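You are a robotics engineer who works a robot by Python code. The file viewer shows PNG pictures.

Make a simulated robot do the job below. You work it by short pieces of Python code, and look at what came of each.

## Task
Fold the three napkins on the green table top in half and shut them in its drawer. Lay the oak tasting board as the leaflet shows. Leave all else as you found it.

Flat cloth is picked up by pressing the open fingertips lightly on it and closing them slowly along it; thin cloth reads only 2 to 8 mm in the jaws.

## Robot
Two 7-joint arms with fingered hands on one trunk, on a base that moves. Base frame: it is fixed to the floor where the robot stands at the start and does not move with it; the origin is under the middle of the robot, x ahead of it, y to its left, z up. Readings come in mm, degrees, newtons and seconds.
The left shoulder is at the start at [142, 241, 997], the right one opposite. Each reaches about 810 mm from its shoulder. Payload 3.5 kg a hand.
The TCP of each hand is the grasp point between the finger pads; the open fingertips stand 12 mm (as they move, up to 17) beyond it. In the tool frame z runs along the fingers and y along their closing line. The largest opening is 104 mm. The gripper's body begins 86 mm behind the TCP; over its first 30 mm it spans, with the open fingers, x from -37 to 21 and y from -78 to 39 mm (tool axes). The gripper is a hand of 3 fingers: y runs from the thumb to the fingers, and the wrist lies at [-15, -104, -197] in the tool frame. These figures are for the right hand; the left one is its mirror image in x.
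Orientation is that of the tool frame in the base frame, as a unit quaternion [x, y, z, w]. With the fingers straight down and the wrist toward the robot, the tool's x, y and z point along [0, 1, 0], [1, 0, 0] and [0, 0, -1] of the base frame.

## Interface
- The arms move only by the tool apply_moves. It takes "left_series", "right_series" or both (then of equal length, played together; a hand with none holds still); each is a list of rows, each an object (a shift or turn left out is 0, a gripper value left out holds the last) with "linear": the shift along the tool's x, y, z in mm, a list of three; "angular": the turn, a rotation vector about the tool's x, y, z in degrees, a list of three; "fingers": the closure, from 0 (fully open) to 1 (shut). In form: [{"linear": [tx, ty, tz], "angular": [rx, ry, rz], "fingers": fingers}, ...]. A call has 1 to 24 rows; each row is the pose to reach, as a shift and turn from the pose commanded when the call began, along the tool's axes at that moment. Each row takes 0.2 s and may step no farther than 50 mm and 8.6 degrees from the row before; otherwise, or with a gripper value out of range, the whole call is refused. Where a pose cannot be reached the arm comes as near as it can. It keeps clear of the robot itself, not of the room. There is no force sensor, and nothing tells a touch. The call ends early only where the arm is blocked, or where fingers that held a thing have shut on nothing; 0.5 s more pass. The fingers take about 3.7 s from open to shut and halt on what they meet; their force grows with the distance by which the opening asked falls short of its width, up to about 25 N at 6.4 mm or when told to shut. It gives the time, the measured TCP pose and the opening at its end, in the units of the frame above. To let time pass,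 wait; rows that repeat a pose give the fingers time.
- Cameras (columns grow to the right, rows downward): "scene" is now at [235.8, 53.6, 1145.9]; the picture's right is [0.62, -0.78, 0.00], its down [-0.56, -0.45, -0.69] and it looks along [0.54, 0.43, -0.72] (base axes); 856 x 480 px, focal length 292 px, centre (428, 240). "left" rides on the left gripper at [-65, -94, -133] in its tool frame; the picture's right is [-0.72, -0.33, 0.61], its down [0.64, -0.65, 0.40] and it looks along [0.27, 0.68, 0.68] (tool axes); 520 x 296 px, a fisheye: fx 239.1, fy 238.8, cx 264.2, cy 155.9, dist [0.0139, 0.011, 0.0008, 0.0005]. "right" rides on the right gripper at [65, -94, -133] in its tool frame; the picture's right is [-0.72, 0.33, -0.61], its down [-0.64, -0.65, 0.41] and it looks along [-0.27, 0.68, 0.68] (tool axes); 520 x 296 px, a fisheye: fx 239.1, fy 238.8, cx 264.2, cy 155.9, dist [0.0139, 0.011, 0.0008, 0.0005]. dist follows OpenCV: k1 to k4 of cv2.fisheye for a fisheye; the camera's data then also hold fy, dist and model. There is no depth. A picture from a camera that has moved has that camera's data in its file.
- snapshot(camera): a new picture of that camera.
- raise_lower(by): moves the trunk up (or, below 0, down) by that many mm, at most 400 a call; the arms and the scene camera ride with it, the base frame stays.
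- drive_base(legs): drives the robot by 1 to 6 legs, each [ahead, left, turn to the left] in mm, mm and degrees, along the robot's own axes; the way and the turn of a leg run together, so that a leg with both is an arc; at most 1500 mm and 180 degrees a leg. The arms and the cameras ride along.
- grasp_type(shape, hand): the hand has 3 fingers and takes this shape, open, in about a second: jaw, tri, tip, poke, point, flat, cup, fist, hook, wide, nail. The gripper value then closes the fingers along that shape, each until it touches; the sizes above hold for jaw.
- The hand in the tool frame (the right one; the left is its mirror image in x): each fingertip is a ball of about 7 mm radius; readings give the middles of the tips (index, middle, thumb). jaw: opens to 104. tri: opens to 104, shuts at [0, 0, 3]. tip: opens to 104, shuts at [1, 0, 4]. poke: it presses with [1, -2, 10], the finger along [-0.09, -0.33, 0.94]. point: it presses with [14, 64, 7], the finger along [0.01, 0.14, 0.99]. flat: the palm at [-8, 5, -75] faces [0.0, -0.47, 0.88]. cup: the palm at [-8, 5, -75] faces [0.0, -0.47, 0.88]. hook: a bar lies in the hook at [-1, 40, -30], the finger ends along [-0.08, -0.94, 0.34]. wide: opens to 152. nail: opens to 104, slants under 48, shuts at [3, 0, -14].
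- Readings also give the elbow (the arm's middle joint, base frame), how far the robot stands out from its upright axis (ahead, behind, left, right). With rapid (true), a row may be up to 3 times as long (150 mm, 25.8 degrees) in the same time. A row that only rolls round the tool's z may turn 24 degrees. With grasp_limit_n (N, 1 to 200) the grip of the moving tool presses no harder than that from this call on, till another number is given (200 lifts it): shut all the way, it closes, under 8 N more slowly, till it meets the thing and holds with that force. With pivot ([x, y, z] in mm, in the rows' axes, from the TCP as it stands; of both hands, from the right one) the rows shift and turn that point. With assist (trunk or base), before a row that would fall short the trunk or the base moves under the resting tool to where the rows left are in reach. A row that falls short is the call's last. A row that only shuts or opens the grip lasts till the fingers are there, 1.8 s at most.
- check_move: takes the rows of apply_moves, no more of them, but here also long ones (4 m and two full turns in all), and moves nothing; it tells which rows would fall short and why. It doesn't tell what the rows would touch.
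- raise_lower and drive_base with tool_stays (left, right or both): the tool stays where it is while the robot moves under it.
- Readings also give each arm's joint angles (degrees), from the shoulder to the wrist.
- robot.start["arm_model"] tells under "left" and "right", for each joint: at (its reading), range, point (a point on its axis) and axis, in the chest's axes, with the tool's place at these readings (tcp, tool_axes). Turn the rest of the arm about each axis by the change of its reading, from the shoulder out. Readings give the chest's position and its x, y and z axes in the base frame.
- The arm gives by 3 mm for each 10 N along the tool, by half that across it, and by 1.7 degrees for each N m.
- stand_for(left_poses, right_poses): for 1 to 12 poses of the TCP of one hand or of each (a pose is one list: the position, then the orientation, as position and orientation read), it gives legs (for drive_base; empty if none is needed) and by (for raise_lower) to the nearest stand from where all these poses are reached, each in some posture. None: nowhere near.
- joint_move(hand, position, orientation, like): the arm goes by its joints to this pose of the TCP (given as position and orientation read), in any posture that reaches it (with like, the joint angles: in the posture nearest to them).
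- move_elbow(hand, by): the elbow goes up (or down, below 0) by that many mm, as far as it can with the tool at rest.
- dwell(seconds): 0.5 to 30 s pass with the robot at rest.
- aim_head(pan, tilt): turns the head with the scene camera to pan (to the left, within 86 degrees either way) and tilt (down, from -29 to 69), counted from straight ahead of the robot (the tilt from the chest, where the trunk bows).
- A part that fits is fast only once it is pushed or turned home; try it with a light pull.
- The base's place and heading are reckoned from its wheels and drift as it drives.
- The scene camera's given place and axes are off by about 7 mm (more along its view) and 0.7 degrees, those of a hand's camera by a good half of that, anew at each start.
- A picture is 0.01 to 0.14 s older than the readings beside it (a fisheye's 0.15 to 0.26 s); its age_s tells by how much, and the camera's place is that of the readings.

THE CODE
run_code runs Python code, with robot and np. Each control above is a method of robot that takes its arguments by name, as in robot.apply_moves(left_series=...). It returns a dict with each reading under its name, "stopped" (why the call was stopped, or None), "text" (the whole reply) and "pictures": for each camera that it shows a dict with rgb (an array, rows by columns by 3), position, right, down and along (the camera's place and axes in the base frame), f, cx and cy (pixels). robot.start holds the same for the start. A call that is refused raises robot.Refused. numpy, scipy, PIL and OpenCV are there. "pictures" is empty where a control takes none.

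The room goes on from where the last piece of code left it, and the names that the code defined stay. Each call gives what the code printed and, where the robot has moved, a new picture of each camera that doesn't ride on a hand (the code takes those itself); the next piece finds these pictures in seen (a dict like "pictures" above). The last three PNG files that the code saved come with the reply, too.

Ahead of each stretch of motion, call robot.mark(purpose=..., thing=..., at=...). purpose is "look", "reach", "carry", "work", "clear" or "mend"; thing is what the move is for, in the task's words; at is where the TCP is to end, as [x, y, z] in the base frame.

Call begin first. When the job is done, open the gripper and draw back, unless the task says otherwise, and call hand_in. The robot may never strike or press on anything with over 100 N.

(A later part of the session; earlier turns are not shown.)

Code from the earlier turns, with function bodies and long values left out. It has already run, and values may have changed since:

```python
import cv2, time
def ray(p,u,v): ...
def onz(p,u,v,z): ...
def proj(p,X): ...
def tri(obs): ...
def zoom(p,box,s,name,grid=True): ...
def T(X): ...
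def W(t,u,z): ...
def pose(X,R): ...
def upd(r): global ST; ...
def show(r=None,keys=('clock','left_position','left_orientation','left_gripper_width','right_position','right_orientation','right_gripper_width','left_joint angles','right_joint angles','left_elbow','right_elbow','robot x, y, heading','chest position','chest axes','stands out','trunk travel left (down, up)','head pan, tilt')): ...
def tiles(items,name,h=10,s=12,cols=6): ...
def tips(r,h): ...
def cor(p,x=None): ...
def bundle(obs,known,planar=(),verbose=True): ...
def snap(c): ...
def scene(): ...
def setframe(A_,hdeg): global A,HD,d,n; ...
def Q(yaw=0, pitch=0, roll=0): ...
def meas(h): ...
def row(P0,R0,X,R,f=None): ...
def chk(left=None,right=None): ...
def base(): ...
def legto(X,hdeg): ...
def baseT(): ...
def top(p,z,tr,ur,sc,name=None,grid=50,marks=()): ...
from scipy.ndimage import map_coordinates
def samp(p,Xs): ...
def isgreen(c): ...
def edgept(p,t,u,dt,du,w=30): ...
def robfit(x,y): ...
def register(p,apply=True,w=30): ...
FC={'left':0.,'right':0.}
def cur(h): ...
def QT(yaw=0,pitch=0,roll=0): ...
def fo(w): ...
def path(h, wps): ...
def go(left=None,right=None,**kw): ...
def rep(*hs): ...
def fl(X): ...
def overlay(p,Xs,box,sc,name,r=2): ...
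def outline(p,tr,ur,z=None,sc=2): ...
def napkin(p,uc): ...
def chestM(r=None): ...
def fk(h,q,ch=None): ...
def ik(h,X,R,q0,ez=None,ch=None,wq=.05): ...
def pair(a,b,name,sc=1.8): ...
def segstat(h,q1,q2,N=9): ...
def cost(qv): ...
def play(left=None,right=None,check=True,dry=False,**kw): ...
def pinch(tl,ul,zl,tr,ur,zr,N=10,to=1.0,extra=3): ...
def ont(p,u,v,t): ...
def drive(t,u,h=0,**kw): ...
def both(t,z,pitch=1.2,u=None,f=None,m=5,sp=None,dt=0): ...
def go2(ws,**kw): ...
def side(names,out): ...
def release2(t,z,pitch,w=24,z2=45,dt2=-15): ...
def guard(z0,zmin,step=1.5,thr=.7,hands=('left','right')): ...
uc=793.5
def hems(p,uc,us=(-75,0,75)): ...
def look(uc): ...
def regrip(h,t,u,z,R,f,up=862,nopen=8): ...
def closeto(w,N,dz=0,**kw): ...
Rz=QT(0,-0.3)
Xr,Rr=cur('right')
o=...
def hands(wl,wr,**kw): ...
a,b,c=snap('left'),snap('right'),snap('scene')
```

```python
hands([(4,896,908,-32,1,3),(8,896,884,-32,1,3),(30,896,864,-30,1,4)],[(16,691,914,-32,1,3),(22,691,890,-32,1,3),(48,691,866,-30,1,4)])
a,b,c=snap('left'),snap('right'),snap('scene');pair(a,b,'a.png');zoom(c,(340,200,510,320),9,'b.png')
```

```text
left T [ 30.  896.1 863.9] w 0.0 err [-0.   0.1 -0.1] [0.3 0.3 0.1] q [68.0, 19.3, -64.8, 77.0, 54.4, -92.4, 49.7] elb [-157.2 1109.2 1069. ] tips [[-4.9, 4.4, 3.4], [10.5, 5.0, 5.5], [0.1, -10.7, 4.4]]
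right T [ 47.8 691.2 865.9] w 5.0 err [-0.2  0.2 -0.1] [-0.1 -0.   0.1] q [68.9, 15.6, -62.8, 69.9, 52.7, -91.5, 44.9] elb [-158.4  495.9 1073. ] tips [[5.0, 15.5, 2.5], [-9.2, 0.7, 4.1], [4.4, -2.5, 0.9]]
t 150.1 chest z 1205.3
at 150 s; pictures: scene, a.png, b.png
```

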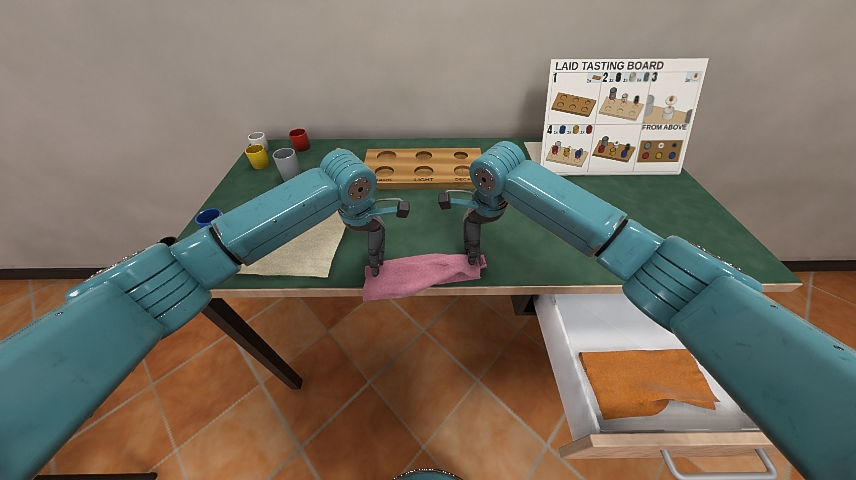

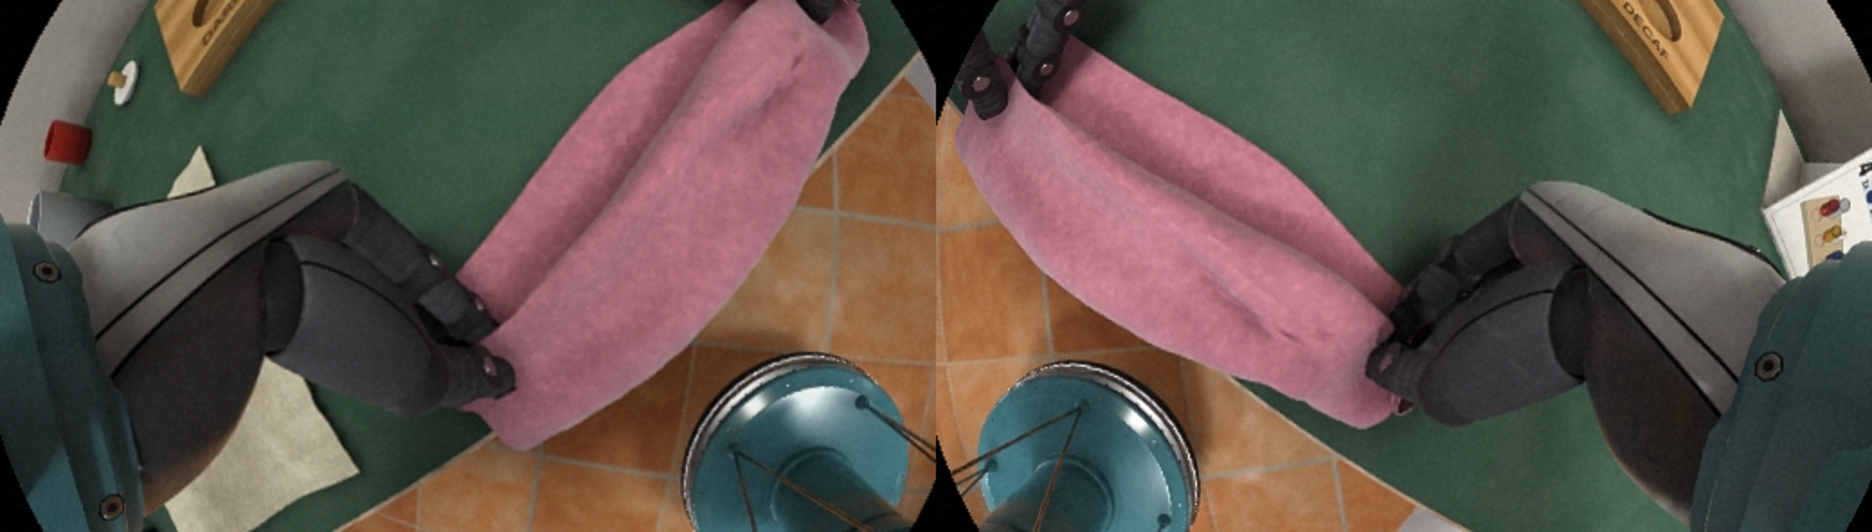

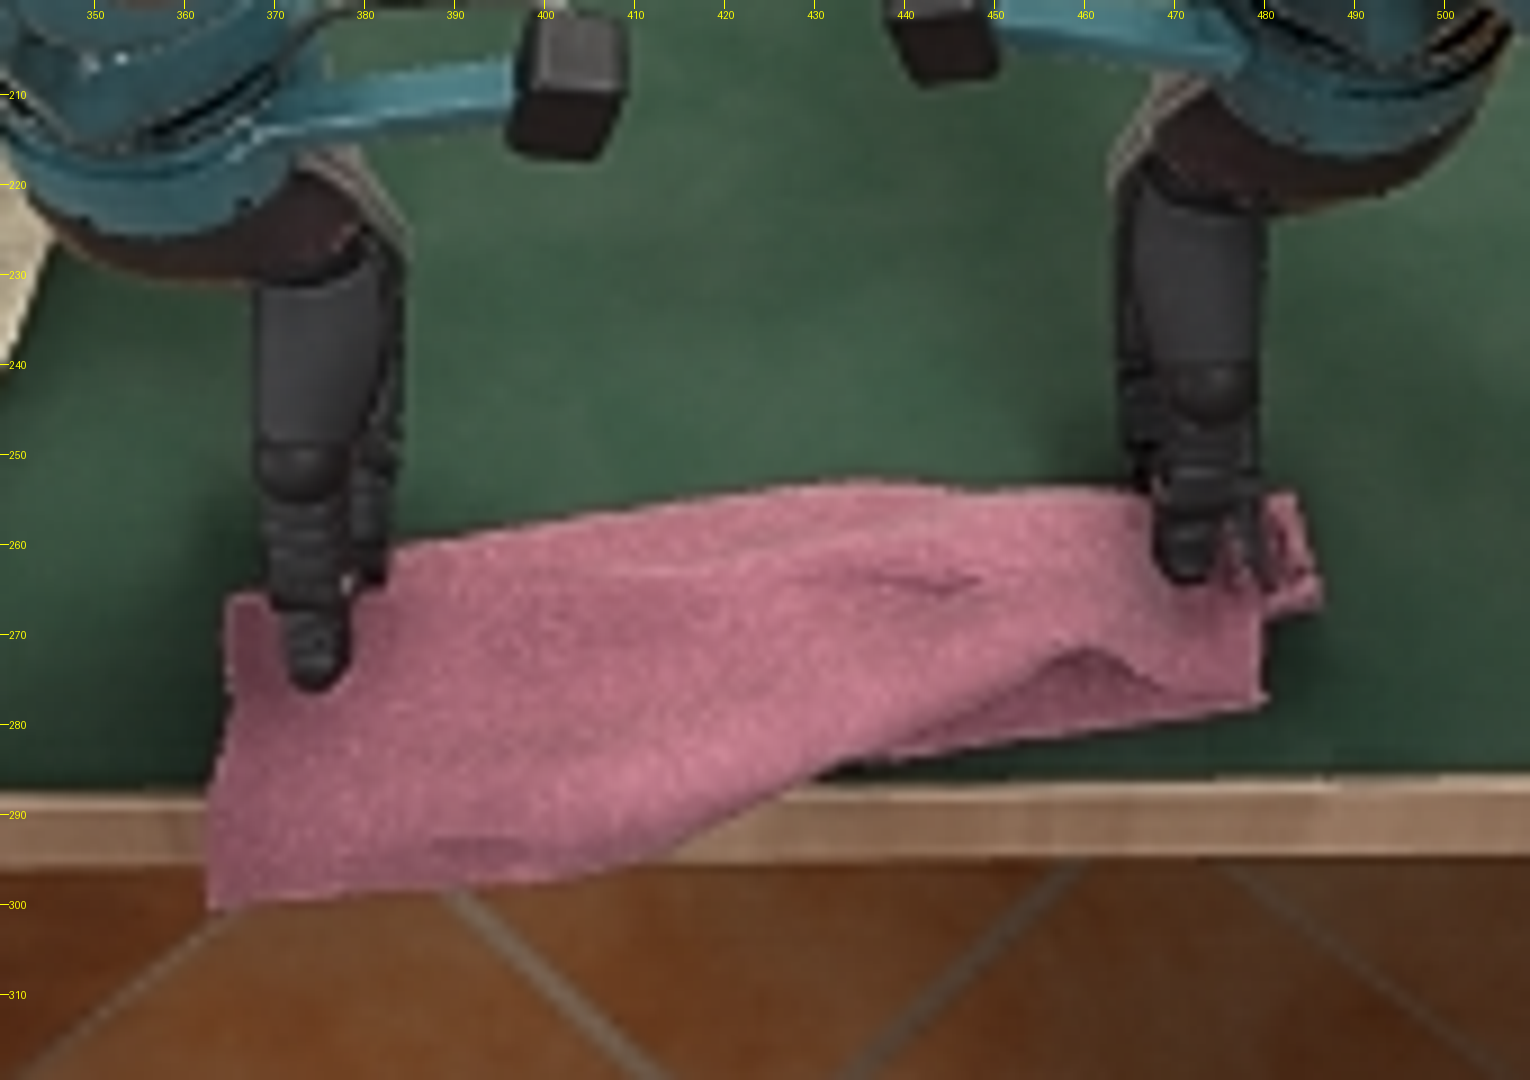

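```python
hands([(26,894,880,-30,1,4),(20,893,890,-30,1,4)],[(40,693,915,-32,1,4),(6,694,932,-34,1,4)])
a,b,c=snap('left'),snap('right'),snap('scene');pair(a,b,'a.png');zoom(c,(340,200,510,320),9,'b.png')
```

```text
left T [ 19.8 893.  890.1] w 0.0 err [-0.2  0.   0.1] [0.2 0.2 0.1] q [69.1, 20.3, -63.5, 82.1, 55.7, -96.5, 52.5] elb [-156.2 1115.2 1076. ] tips [[-4.9, 4.4, 3.4], [10.5, 5.0, 5.5], [0.1, -10.7, 4.4]]
right T [  6.2 693.4 931.5] w 5.0 err [ 0.2 -0.6 -0.5] [ 0.1 -0.1 -0.1] q [71.1, 18.5, -58.7, 82.5, 58.8, -105.0, 51.3] elb [-156.5  480.4 1086. ] tips [[5.0, 15.5, 2.5], [-9.2, 0.7, 4.1], [4.4, -2.5, 0.9]]
t 152.1 chest z 1205.3
at 152 s; pictures: scene, a.png, b.png
```

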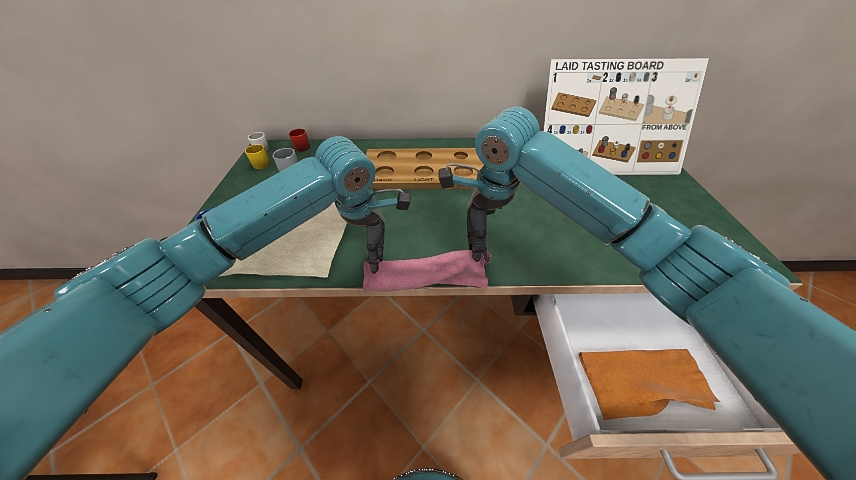

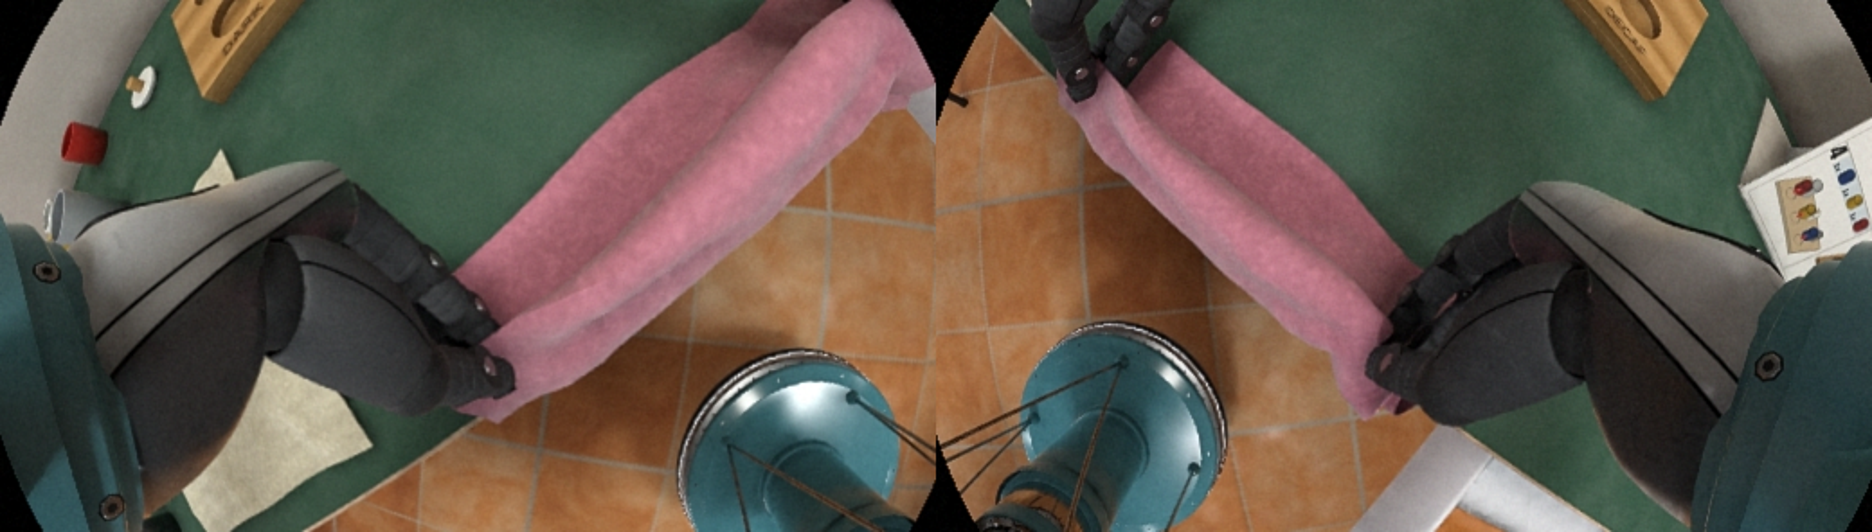

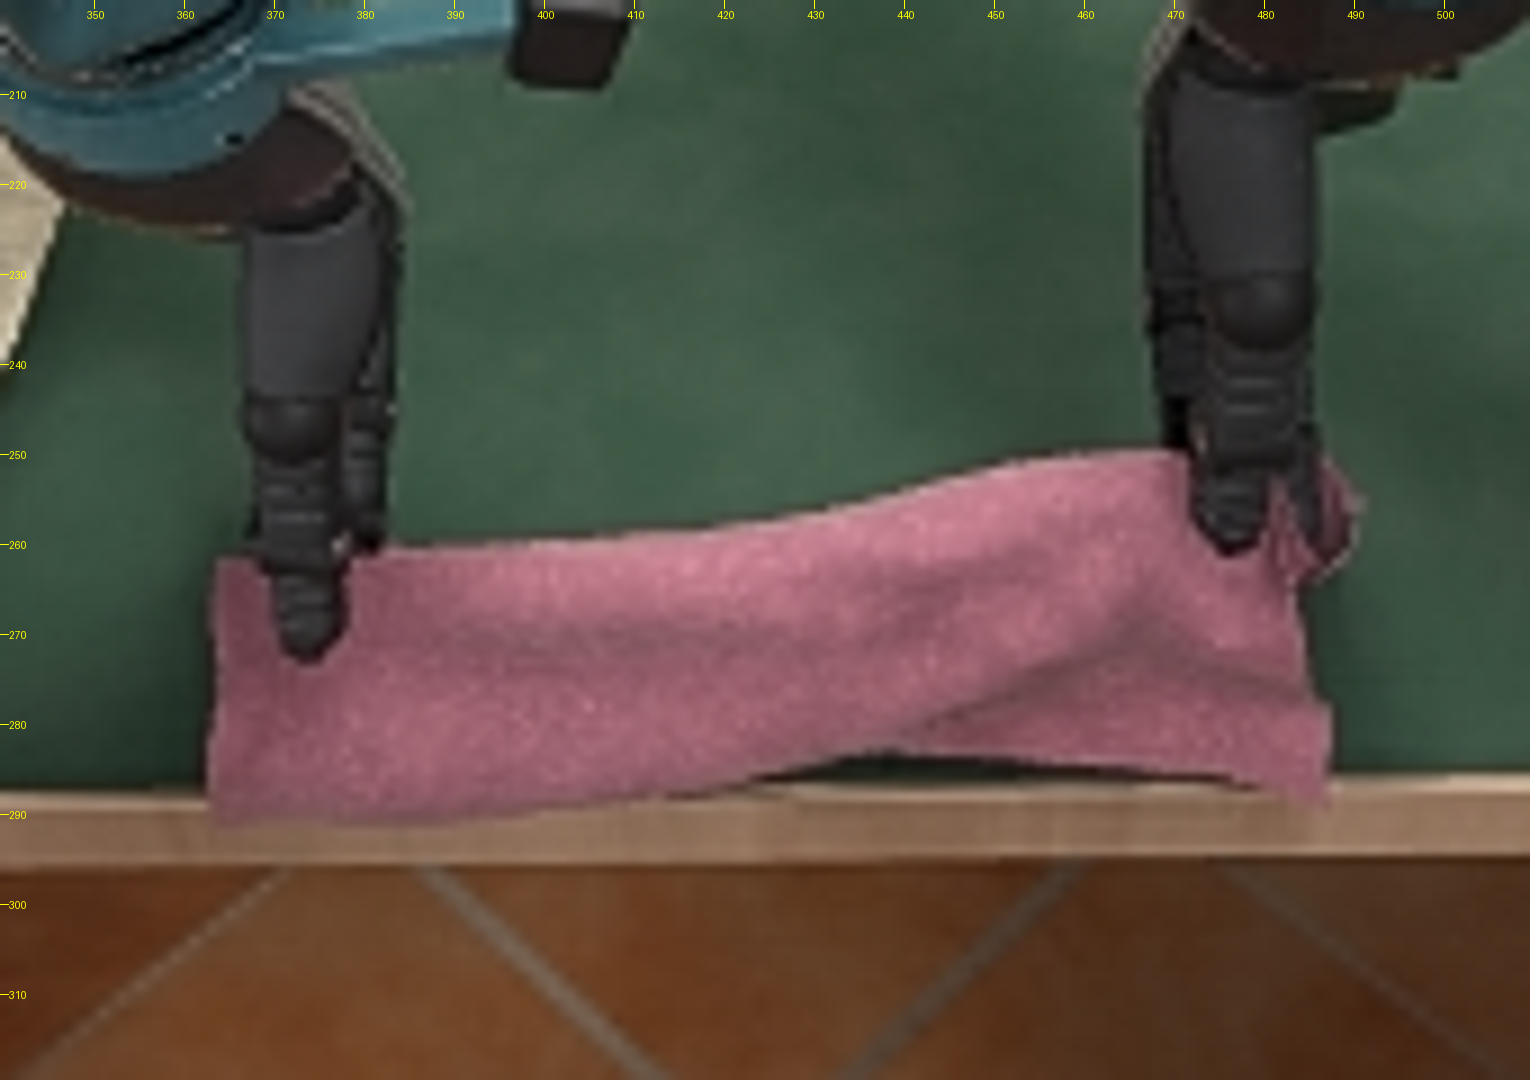

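```python
hands([(14,893,886,-30,1,3),(16,893,878,-30,1,3),(32,894,862,-30,1,5)],[(-4,694,922,-34,1,3),(4,693,893,-34,1,3),(46,692,864,-30,1,5)])
a,b,c=snap('left'),snap('right'),snap('scene');pair(a,b,'a.png');zoom(c,(340,200,510,320),9,'b.png')
```

```text
left T [ 31.9 894.  862.6] w 0.0 err [-0.1  0.   0.6] [0.2 0.3 0.2] q [68.5, 18.9, -65.7, 76.0, 54.8, -91.6, 49.8] elb [-156.  1106.6 1071. ] tips [[-4.9, 4.4, 3.4], [10.5, 5.0, 5.5], [0.1, -10.7, 4.4]]
right T [ 46.5 691.7 864.5] w 5.0 err [ 0.5 -0.3  0.5] [-0.  -0.3 -0.2] q [68.7, 15.5, -62.8, 69.9, 52.6, -91.6, 44.5] elb [-158.1  496.9 1072. ] tips [[5.0, 15.5, 2.5], [-9.2, 0.7, 4.1], [4.4, -2.5, 0.9]]
t 154.9 chest z 1205.4
at 155 s; pictures: scene, a.png, b.png
```

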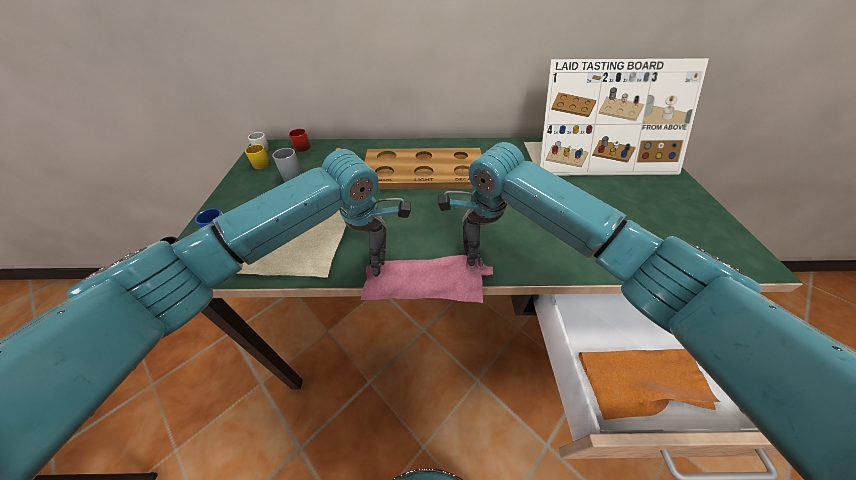

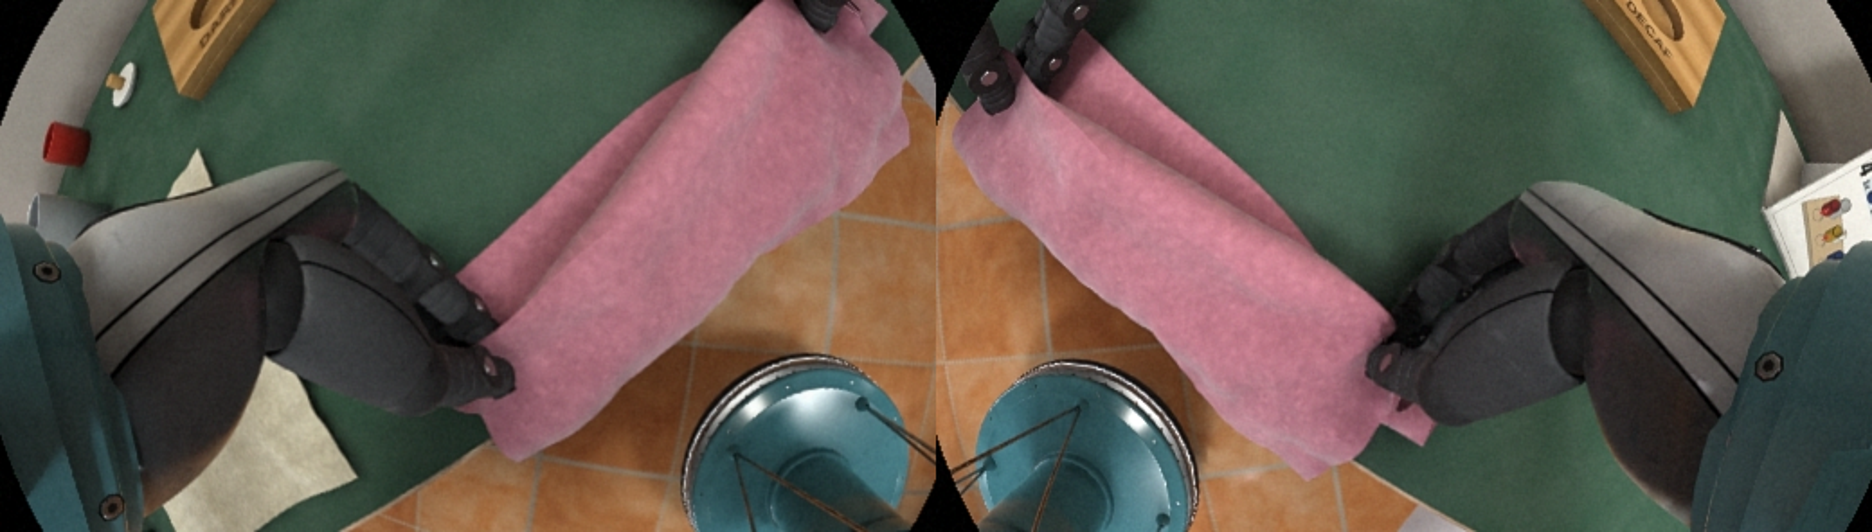

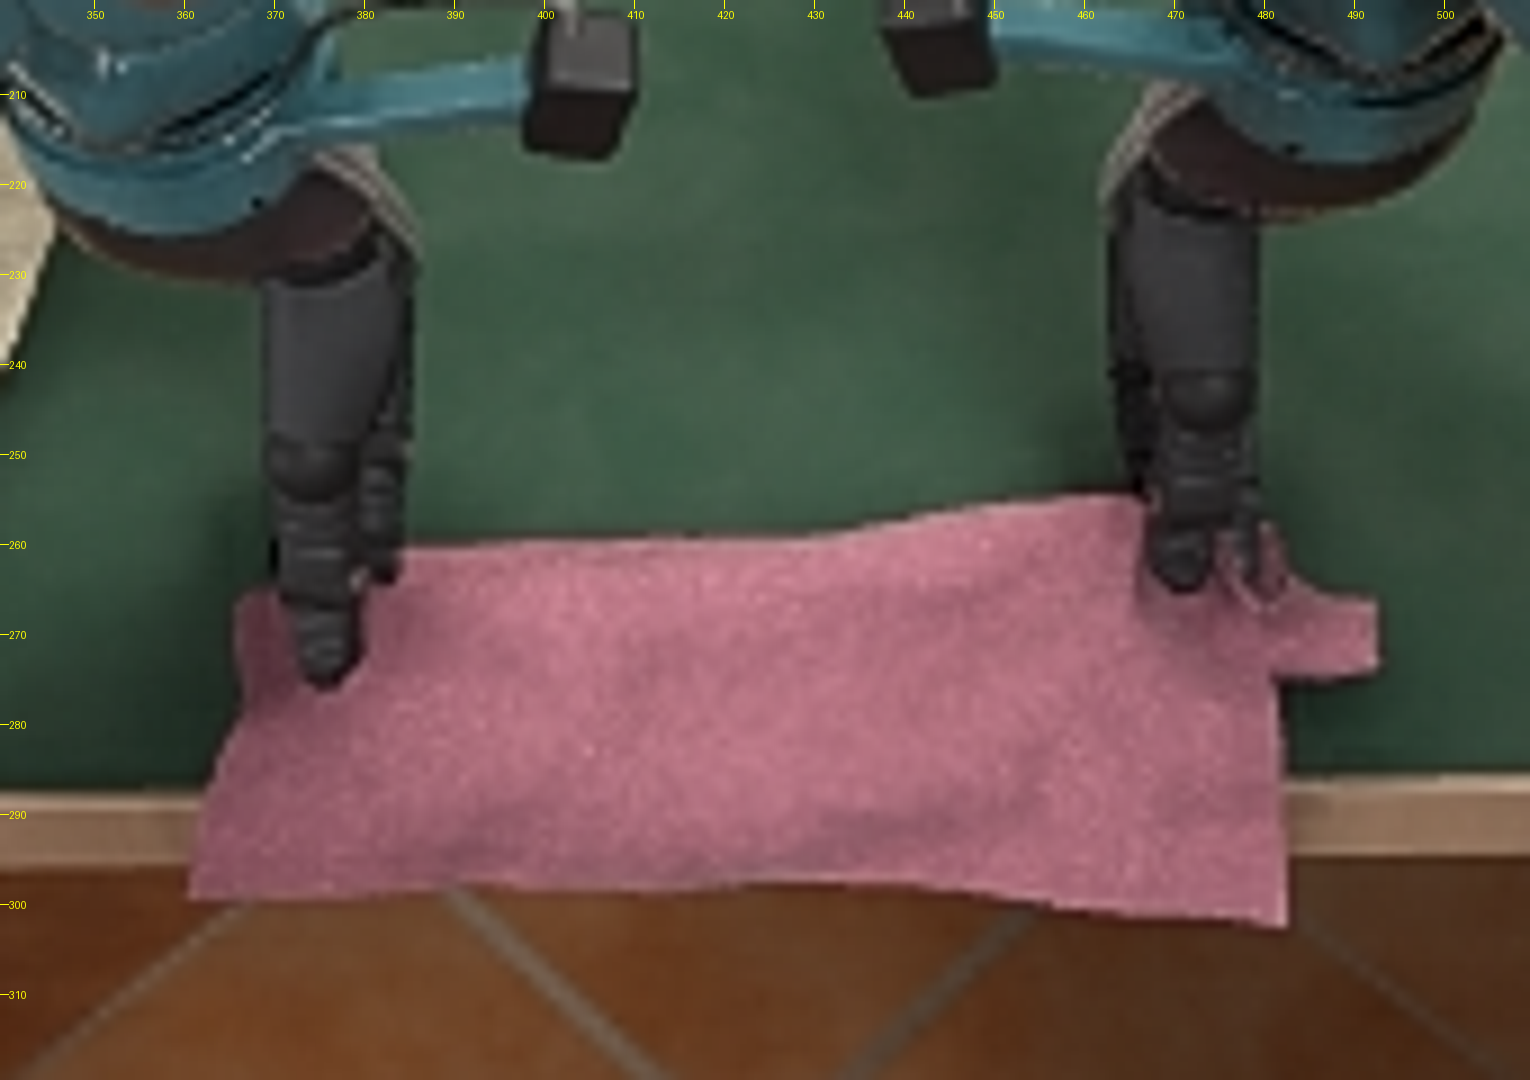

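```python
FC['left']=FC['right']=1.0;f28=fo(28)
hands([(34,894,866,-30,f28,5),(46,894,900,-25,fo(40),4)],[(48,692,868,-30,f28,5),(60,692,902,-25,fo(40),4)],check=False,grasp_limit_n=200)
a,b,c=snap('left'),snap('right'),snap('scene');pair(a,b,'a.png');zoom(c,(340,200,510,320),9,'b.png')
```

```text
left T [ 46.1 894.  900.3] w 38.9 err [0.1 0.  0.3] [0.1 0.2 0.2] q [71.1, 20.3, -64.2, 80.8, 53.3, -93.3, 51.7] elb [-151.1 1114.4 1085. ] tips [[-6.7, 26.6, 3.0], [10.9, 26.6, 4.0], [-0.4, -28.3, 3.0]]
right T [ 59.8 692.  901.7] w 36.5 err [-0.2 -0.  -0.3] [-0.2  0.1 -0.2] q [71.0, 17.1, -61.3, 75.2, 51.2, -93.0, 46.6] elb [-154.8  488.3 1084. ] tips [[5.7, 27.2, 4.1], [-10.6, 27.8, 4.7], [0.2, -27.7, 2.5]]
t 157.9 chest z 1205.3
at 158 s; pictures: scene, a.png, b.png
```

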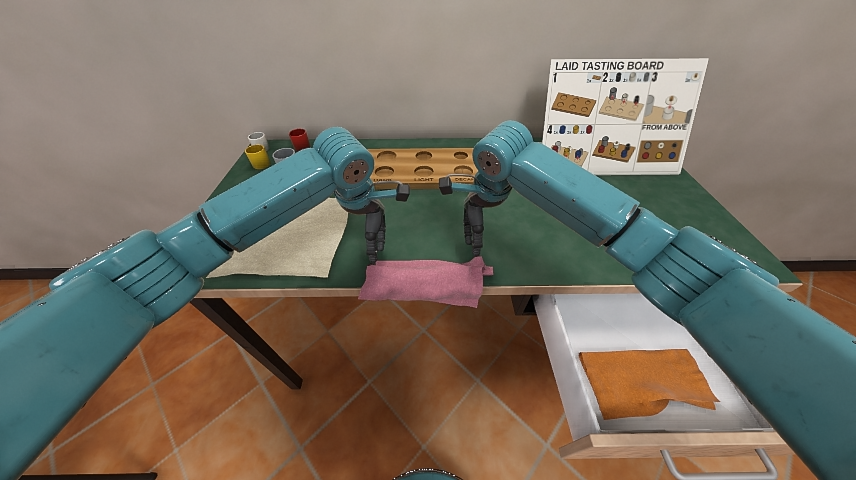

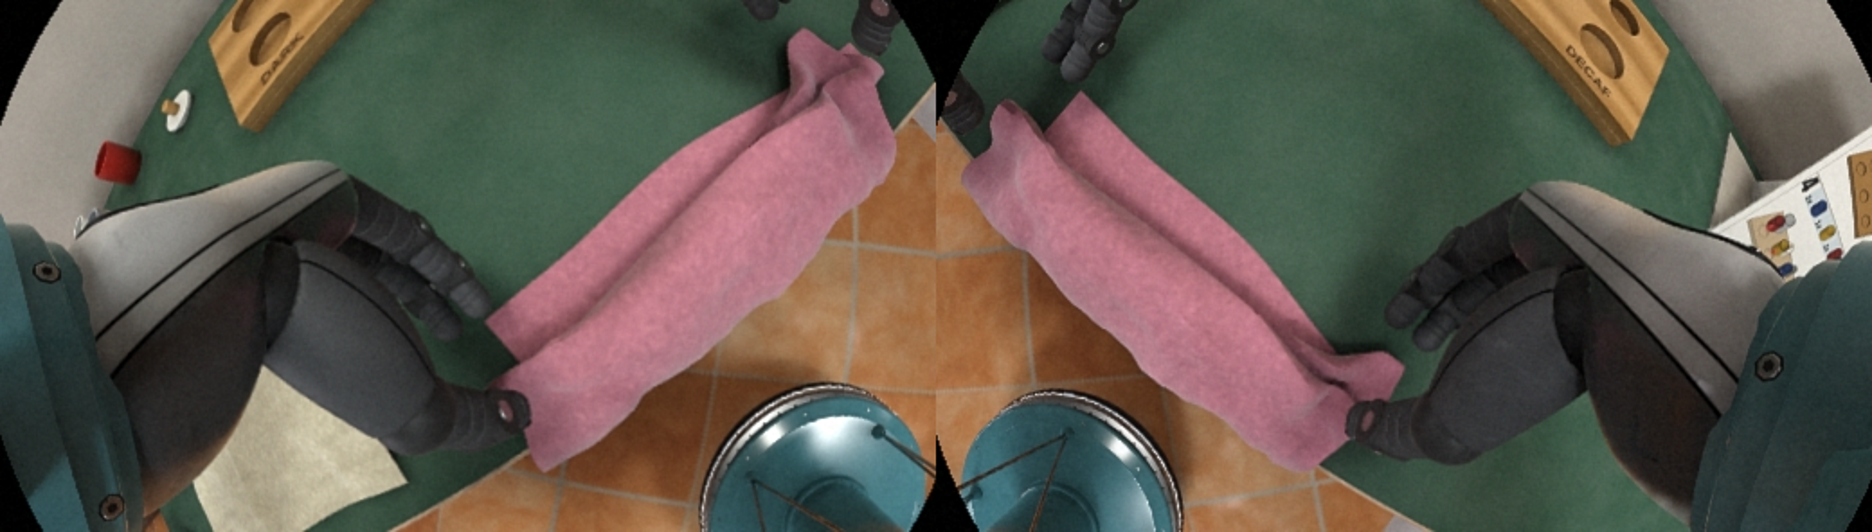

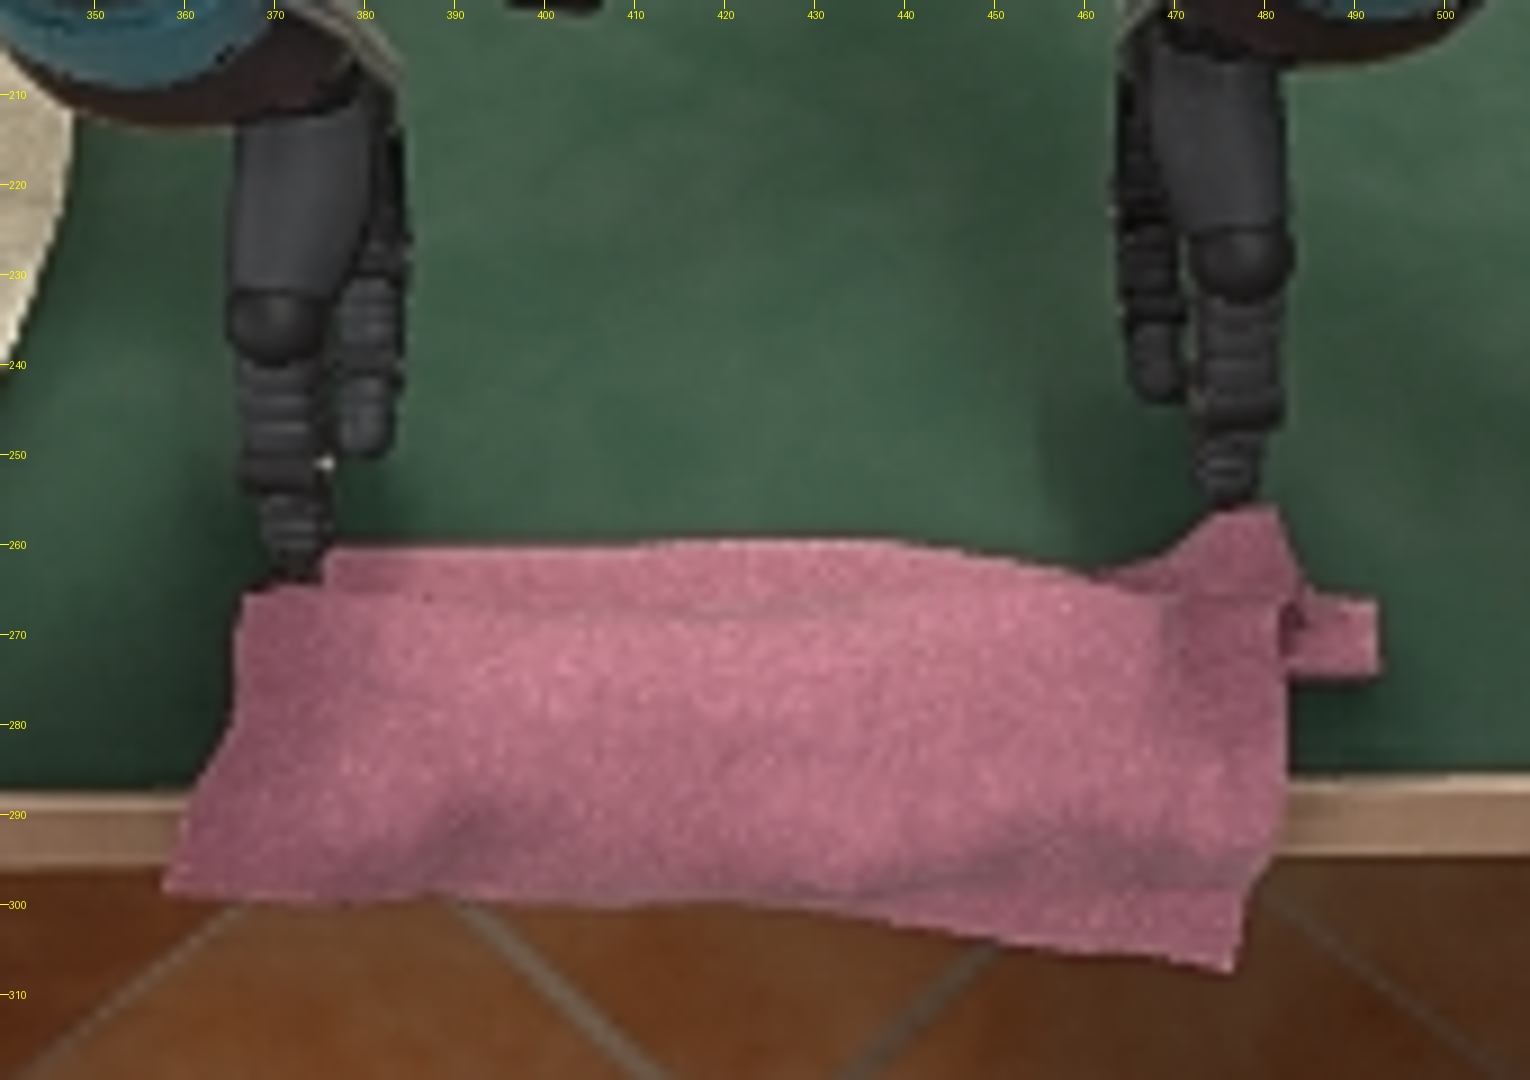

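```python
X,e=tri([(a,303,262),(c,357.5,298.5)]);print('near L',T(X),e)
robot.mark(purpose="reach",thing="the pink napkin's near corners",at=fl(W(-15,794,830)))
f50=fo(54)
wl=[(10,897,925,-8,f50,4),(-55,900,900,28,f50,6),(-75,902,850,60,f50,6)]
wr=[(15,692,925,-8,f50,4),(-55,694,900,28,f50,6),(-75,696,850,60,f50,6)]
hands(wl,wr)
a,b,c=snap('left'),snap('right'),snap('scene');pair(a,b,'a.png');zoom(c,(340,230,510,350),9,'b.png')
```

```text
near L [-16.4 935.3 820.1] [array([-0.4,  0.2]), array([0.2, 0.1])]
left T [-75.  902.7 850.2] w 53.1 err [-0.   0.7  0.2] [-0.  -0.1  0.1] q [41.2, 32.1, -107.2, 109.1, -69.1, -99.6, 108.0] elb [-274.8 1172.4  973. ] tips [[-6.1, 33.9, 4.1], [10.7, 34.0, 3.1], [0.5, -35.6, 3.6]]
right T [-75.3 695.9 849.8] w 53.3 err [-0.3 -0.1 -0.2] [-0.1  0.3  0.2] q [38.1, 31.2, -103.1, 108.0, -71.2, -95.7, 107.0] elb [-293.1  421.9  965. ] tips [[6.3, 34.0, 3.6], [-10.5, 34.0, 3.7], [0.6, -34.7, 2.2]]
t 161.6 chest z 1204.9
at 162 s; pictures: scene, a.png, b.png
```

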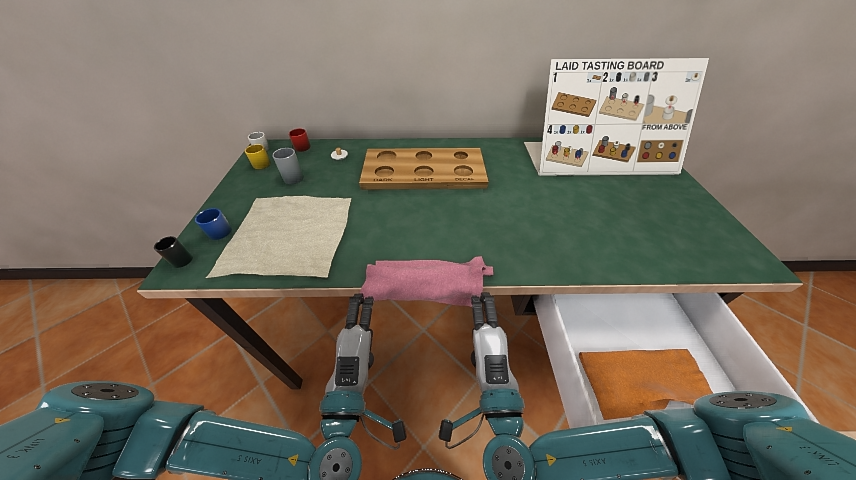

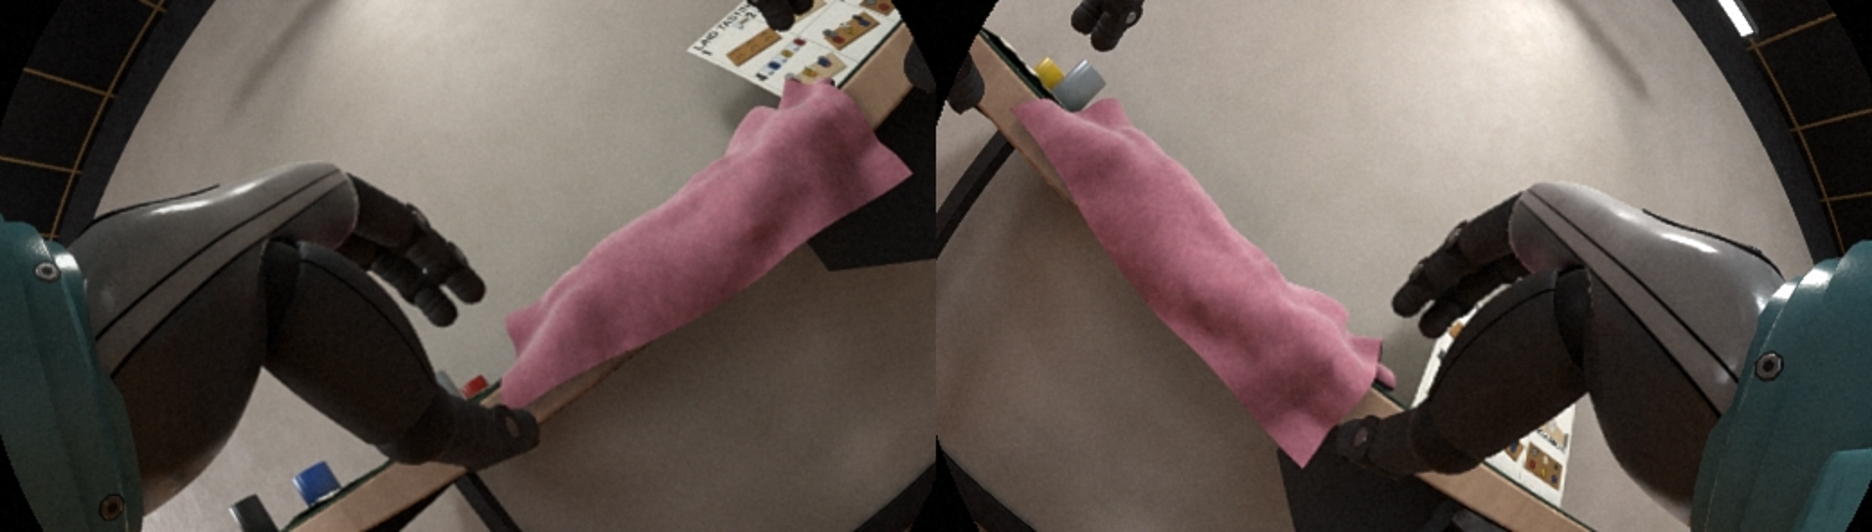

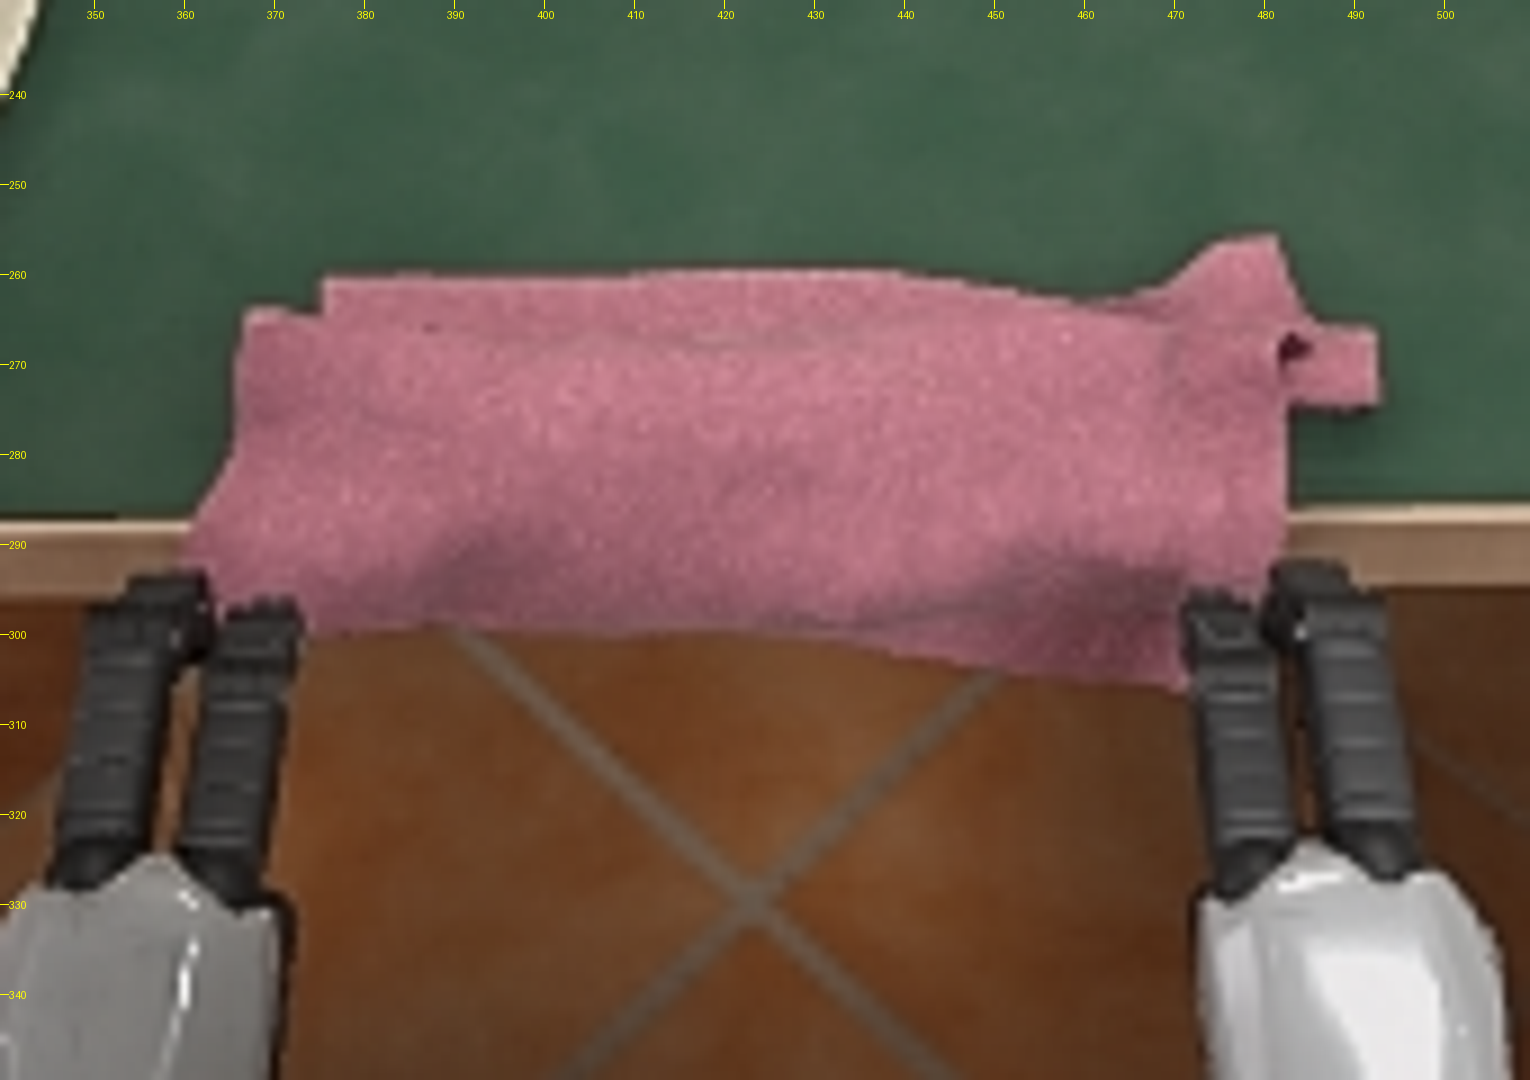

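```python
X,e=tri([(a,507,97),(b,203,259.5),(c,476.5,307.3)]);print('near R',T(X),e)
X,e=tri([(b,44.5,58.5),(c,357.5,298.5)]);print('near L',T(X),e)
def pinkmask(p):
    im=cv2.GaussianBlur(p['rgb'],(3,3),0).astype(float);return ((im[...,2]-im[...,1])>2)&((im[...,0]-im[...,1])>18)
def hem3d(cam,pts,maskf=pinkmask):
    m=maskf(cam).astype(np.float32)
    for u,v in pts:
        r=ray(c,u,v);out=None
        for z in np.arange(770,850,.5):
            X=c['position']+r*(z-c['position'][2])/r[2];uv=proj(cam,X)
            if 0<=uv[0]<519 and 0<=uv[1]<295 and map_coordinates(m,[[uv[1]],[uv[0]]],order=1)[0]>.5: out=X;break
        print((u,v),None if out is None else T(out))
pts=[(362,299),(368,299.5),(374,299.8),(385,299),(400,299.8),(420,299.7),(440,302),(455,305),(465,305.7),(471,306.5)]
hem3d(a,pts);hem3d(b,pts)
zoom(a,(260,30,520,260),3.4,'t1.png');zoom(b,(20,30,280,270),3.4,'t2.png');side(['t1.png','t2.png'],'a.png')
```

```text
near R [-15.  680.2 775.2] [array([-0.3, -0.4]), array([-0.3,  0.4]), array([-0., -0.])]
near L [-17.6 934.1 823.3] [array([-0.7, -0.5]), array([ 0.4, -0.3])]
(362, 299) [-17.9 925.9 820.5]
(368, 299.5) [-18.6 913.4 819.5]
(374, 299.8) [-18.9 901.  818.5]
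(385, 299) [-14.9 878.8 814.5]
(400, 299.8) [-12.5 847.8 806.5]
(420, 299.7) [ -9.2 805.1 800.5]
(440, 302) [-11.3 761.6 793.5]
(455, 305) [-16.2 728.9 788.5]
(465, 305.7) [-14.3 706.2 781.5]
(471, 306.5) [-14.2 692.5 777.5]
(362, 299) [-17.6 926.  820. ]
(368, 299.5) [-18.6 913.4 819.5]
(374, 299.8) [-18.6 901.1 818. ]
(385, 299) [-14.9 878.8 814.5]
(400, 299.8) [-12.5 847.8 806.5]
(420, 299.7) [ -9.2 805.1 800.5]
(440, 302) [-11.  761.6 793. ]
(455, 305) [-16.2 728.9 788.5]
(465, 305.7) [-14.6 706.3 782. ]
(471, 306.5) [-13.9 692.5 777. ]
at 162 s; pictures: a.png
```

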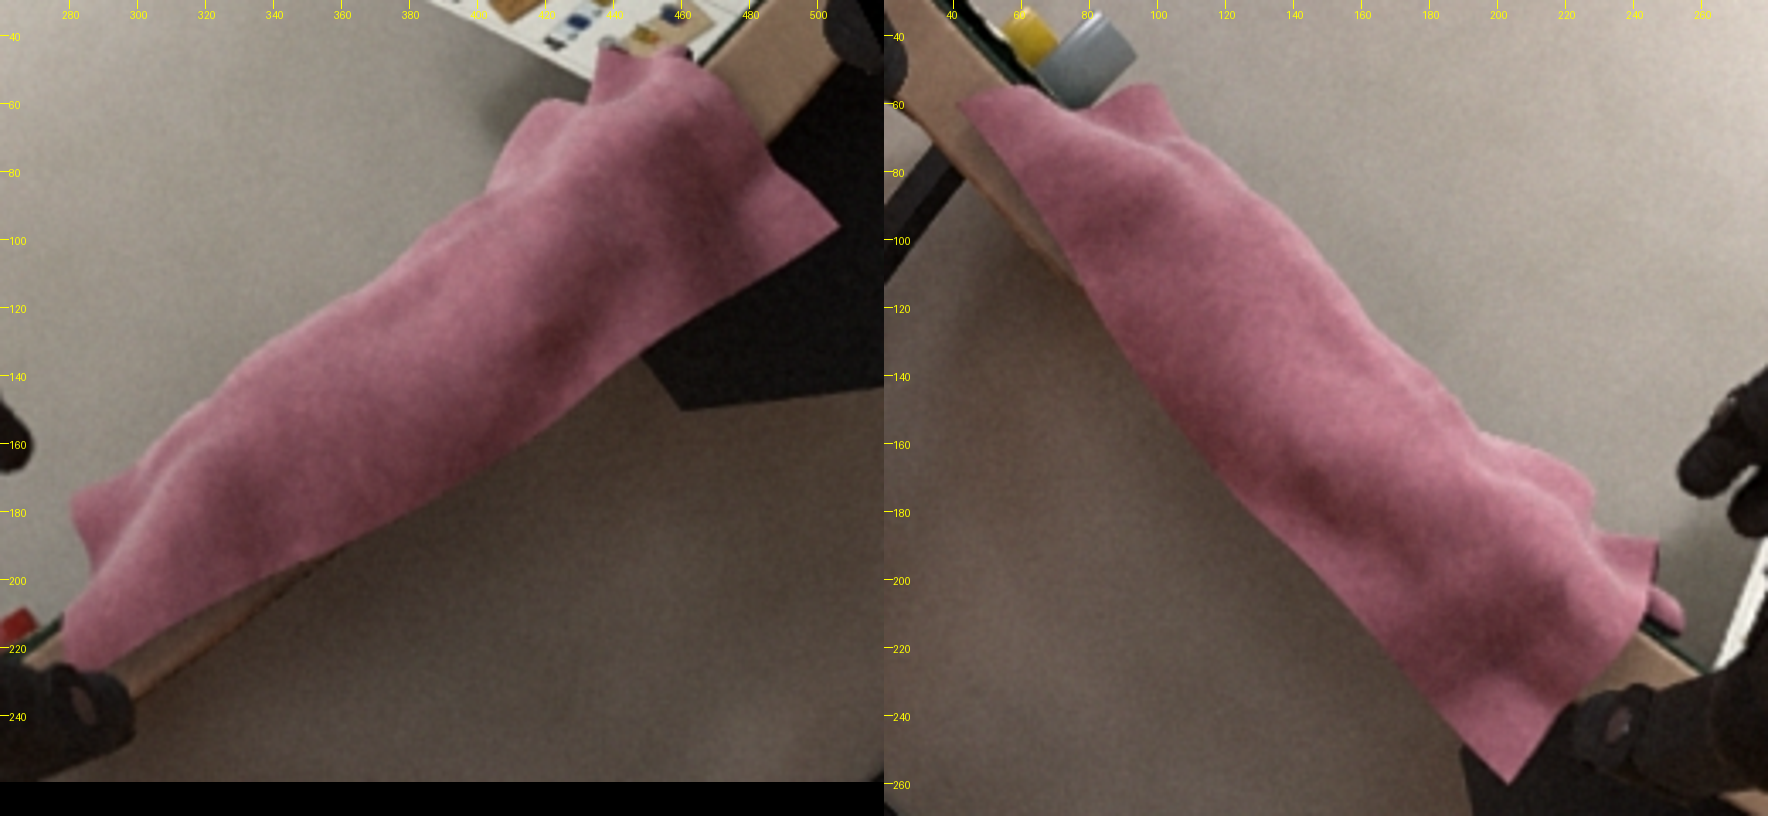

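```python
wl=[(-60,912,836,73,fo(52),4),(-30,914,835,75,fo(52),3),(-4.5,914,835,75,fo(52),4)]
wr=[(-60,700,820,73,fo(80),4),(-30,701,817,75,fo(90),3),(5,701,817,75,fo(90),4)]
hands(wl,wr)
a,b,c=snap('left'),snap('right'),snap('scene');pair(a,b,'a.png')
```

```text
left T [ -4.6 914.1 834.8] w 52.9 err [-0.1  0.1 -0.2] [ 0.3 -0.2  0.1] q [39.3, 26.3, -99.8, 83.0, -80.0, -94.4, 124.3] elb [-273.5 1143.3  959. ] tips [[-5.7, 33.1, 3.9], [10.7, 34.0, 3.1], [0.5, -35.6, 3.6]]
right T [  5.3 700.8 816.7] w 92.3 err [ 0.3 -0.2 -0.3] [0.2 0.3 0.1] q [40.4, 18.9, -102.0, 72.9, -77.9, -94.1, 128.1] elb [-270.3  482.8  952. ] tips [[5.6, 51.6, 4.6], [-11.9, 52.0, 4.1], [0.2, -52.5, 3.4]]
t 164.2 chest z 1204.7
at 164 s; pictures: scene, a.png
```

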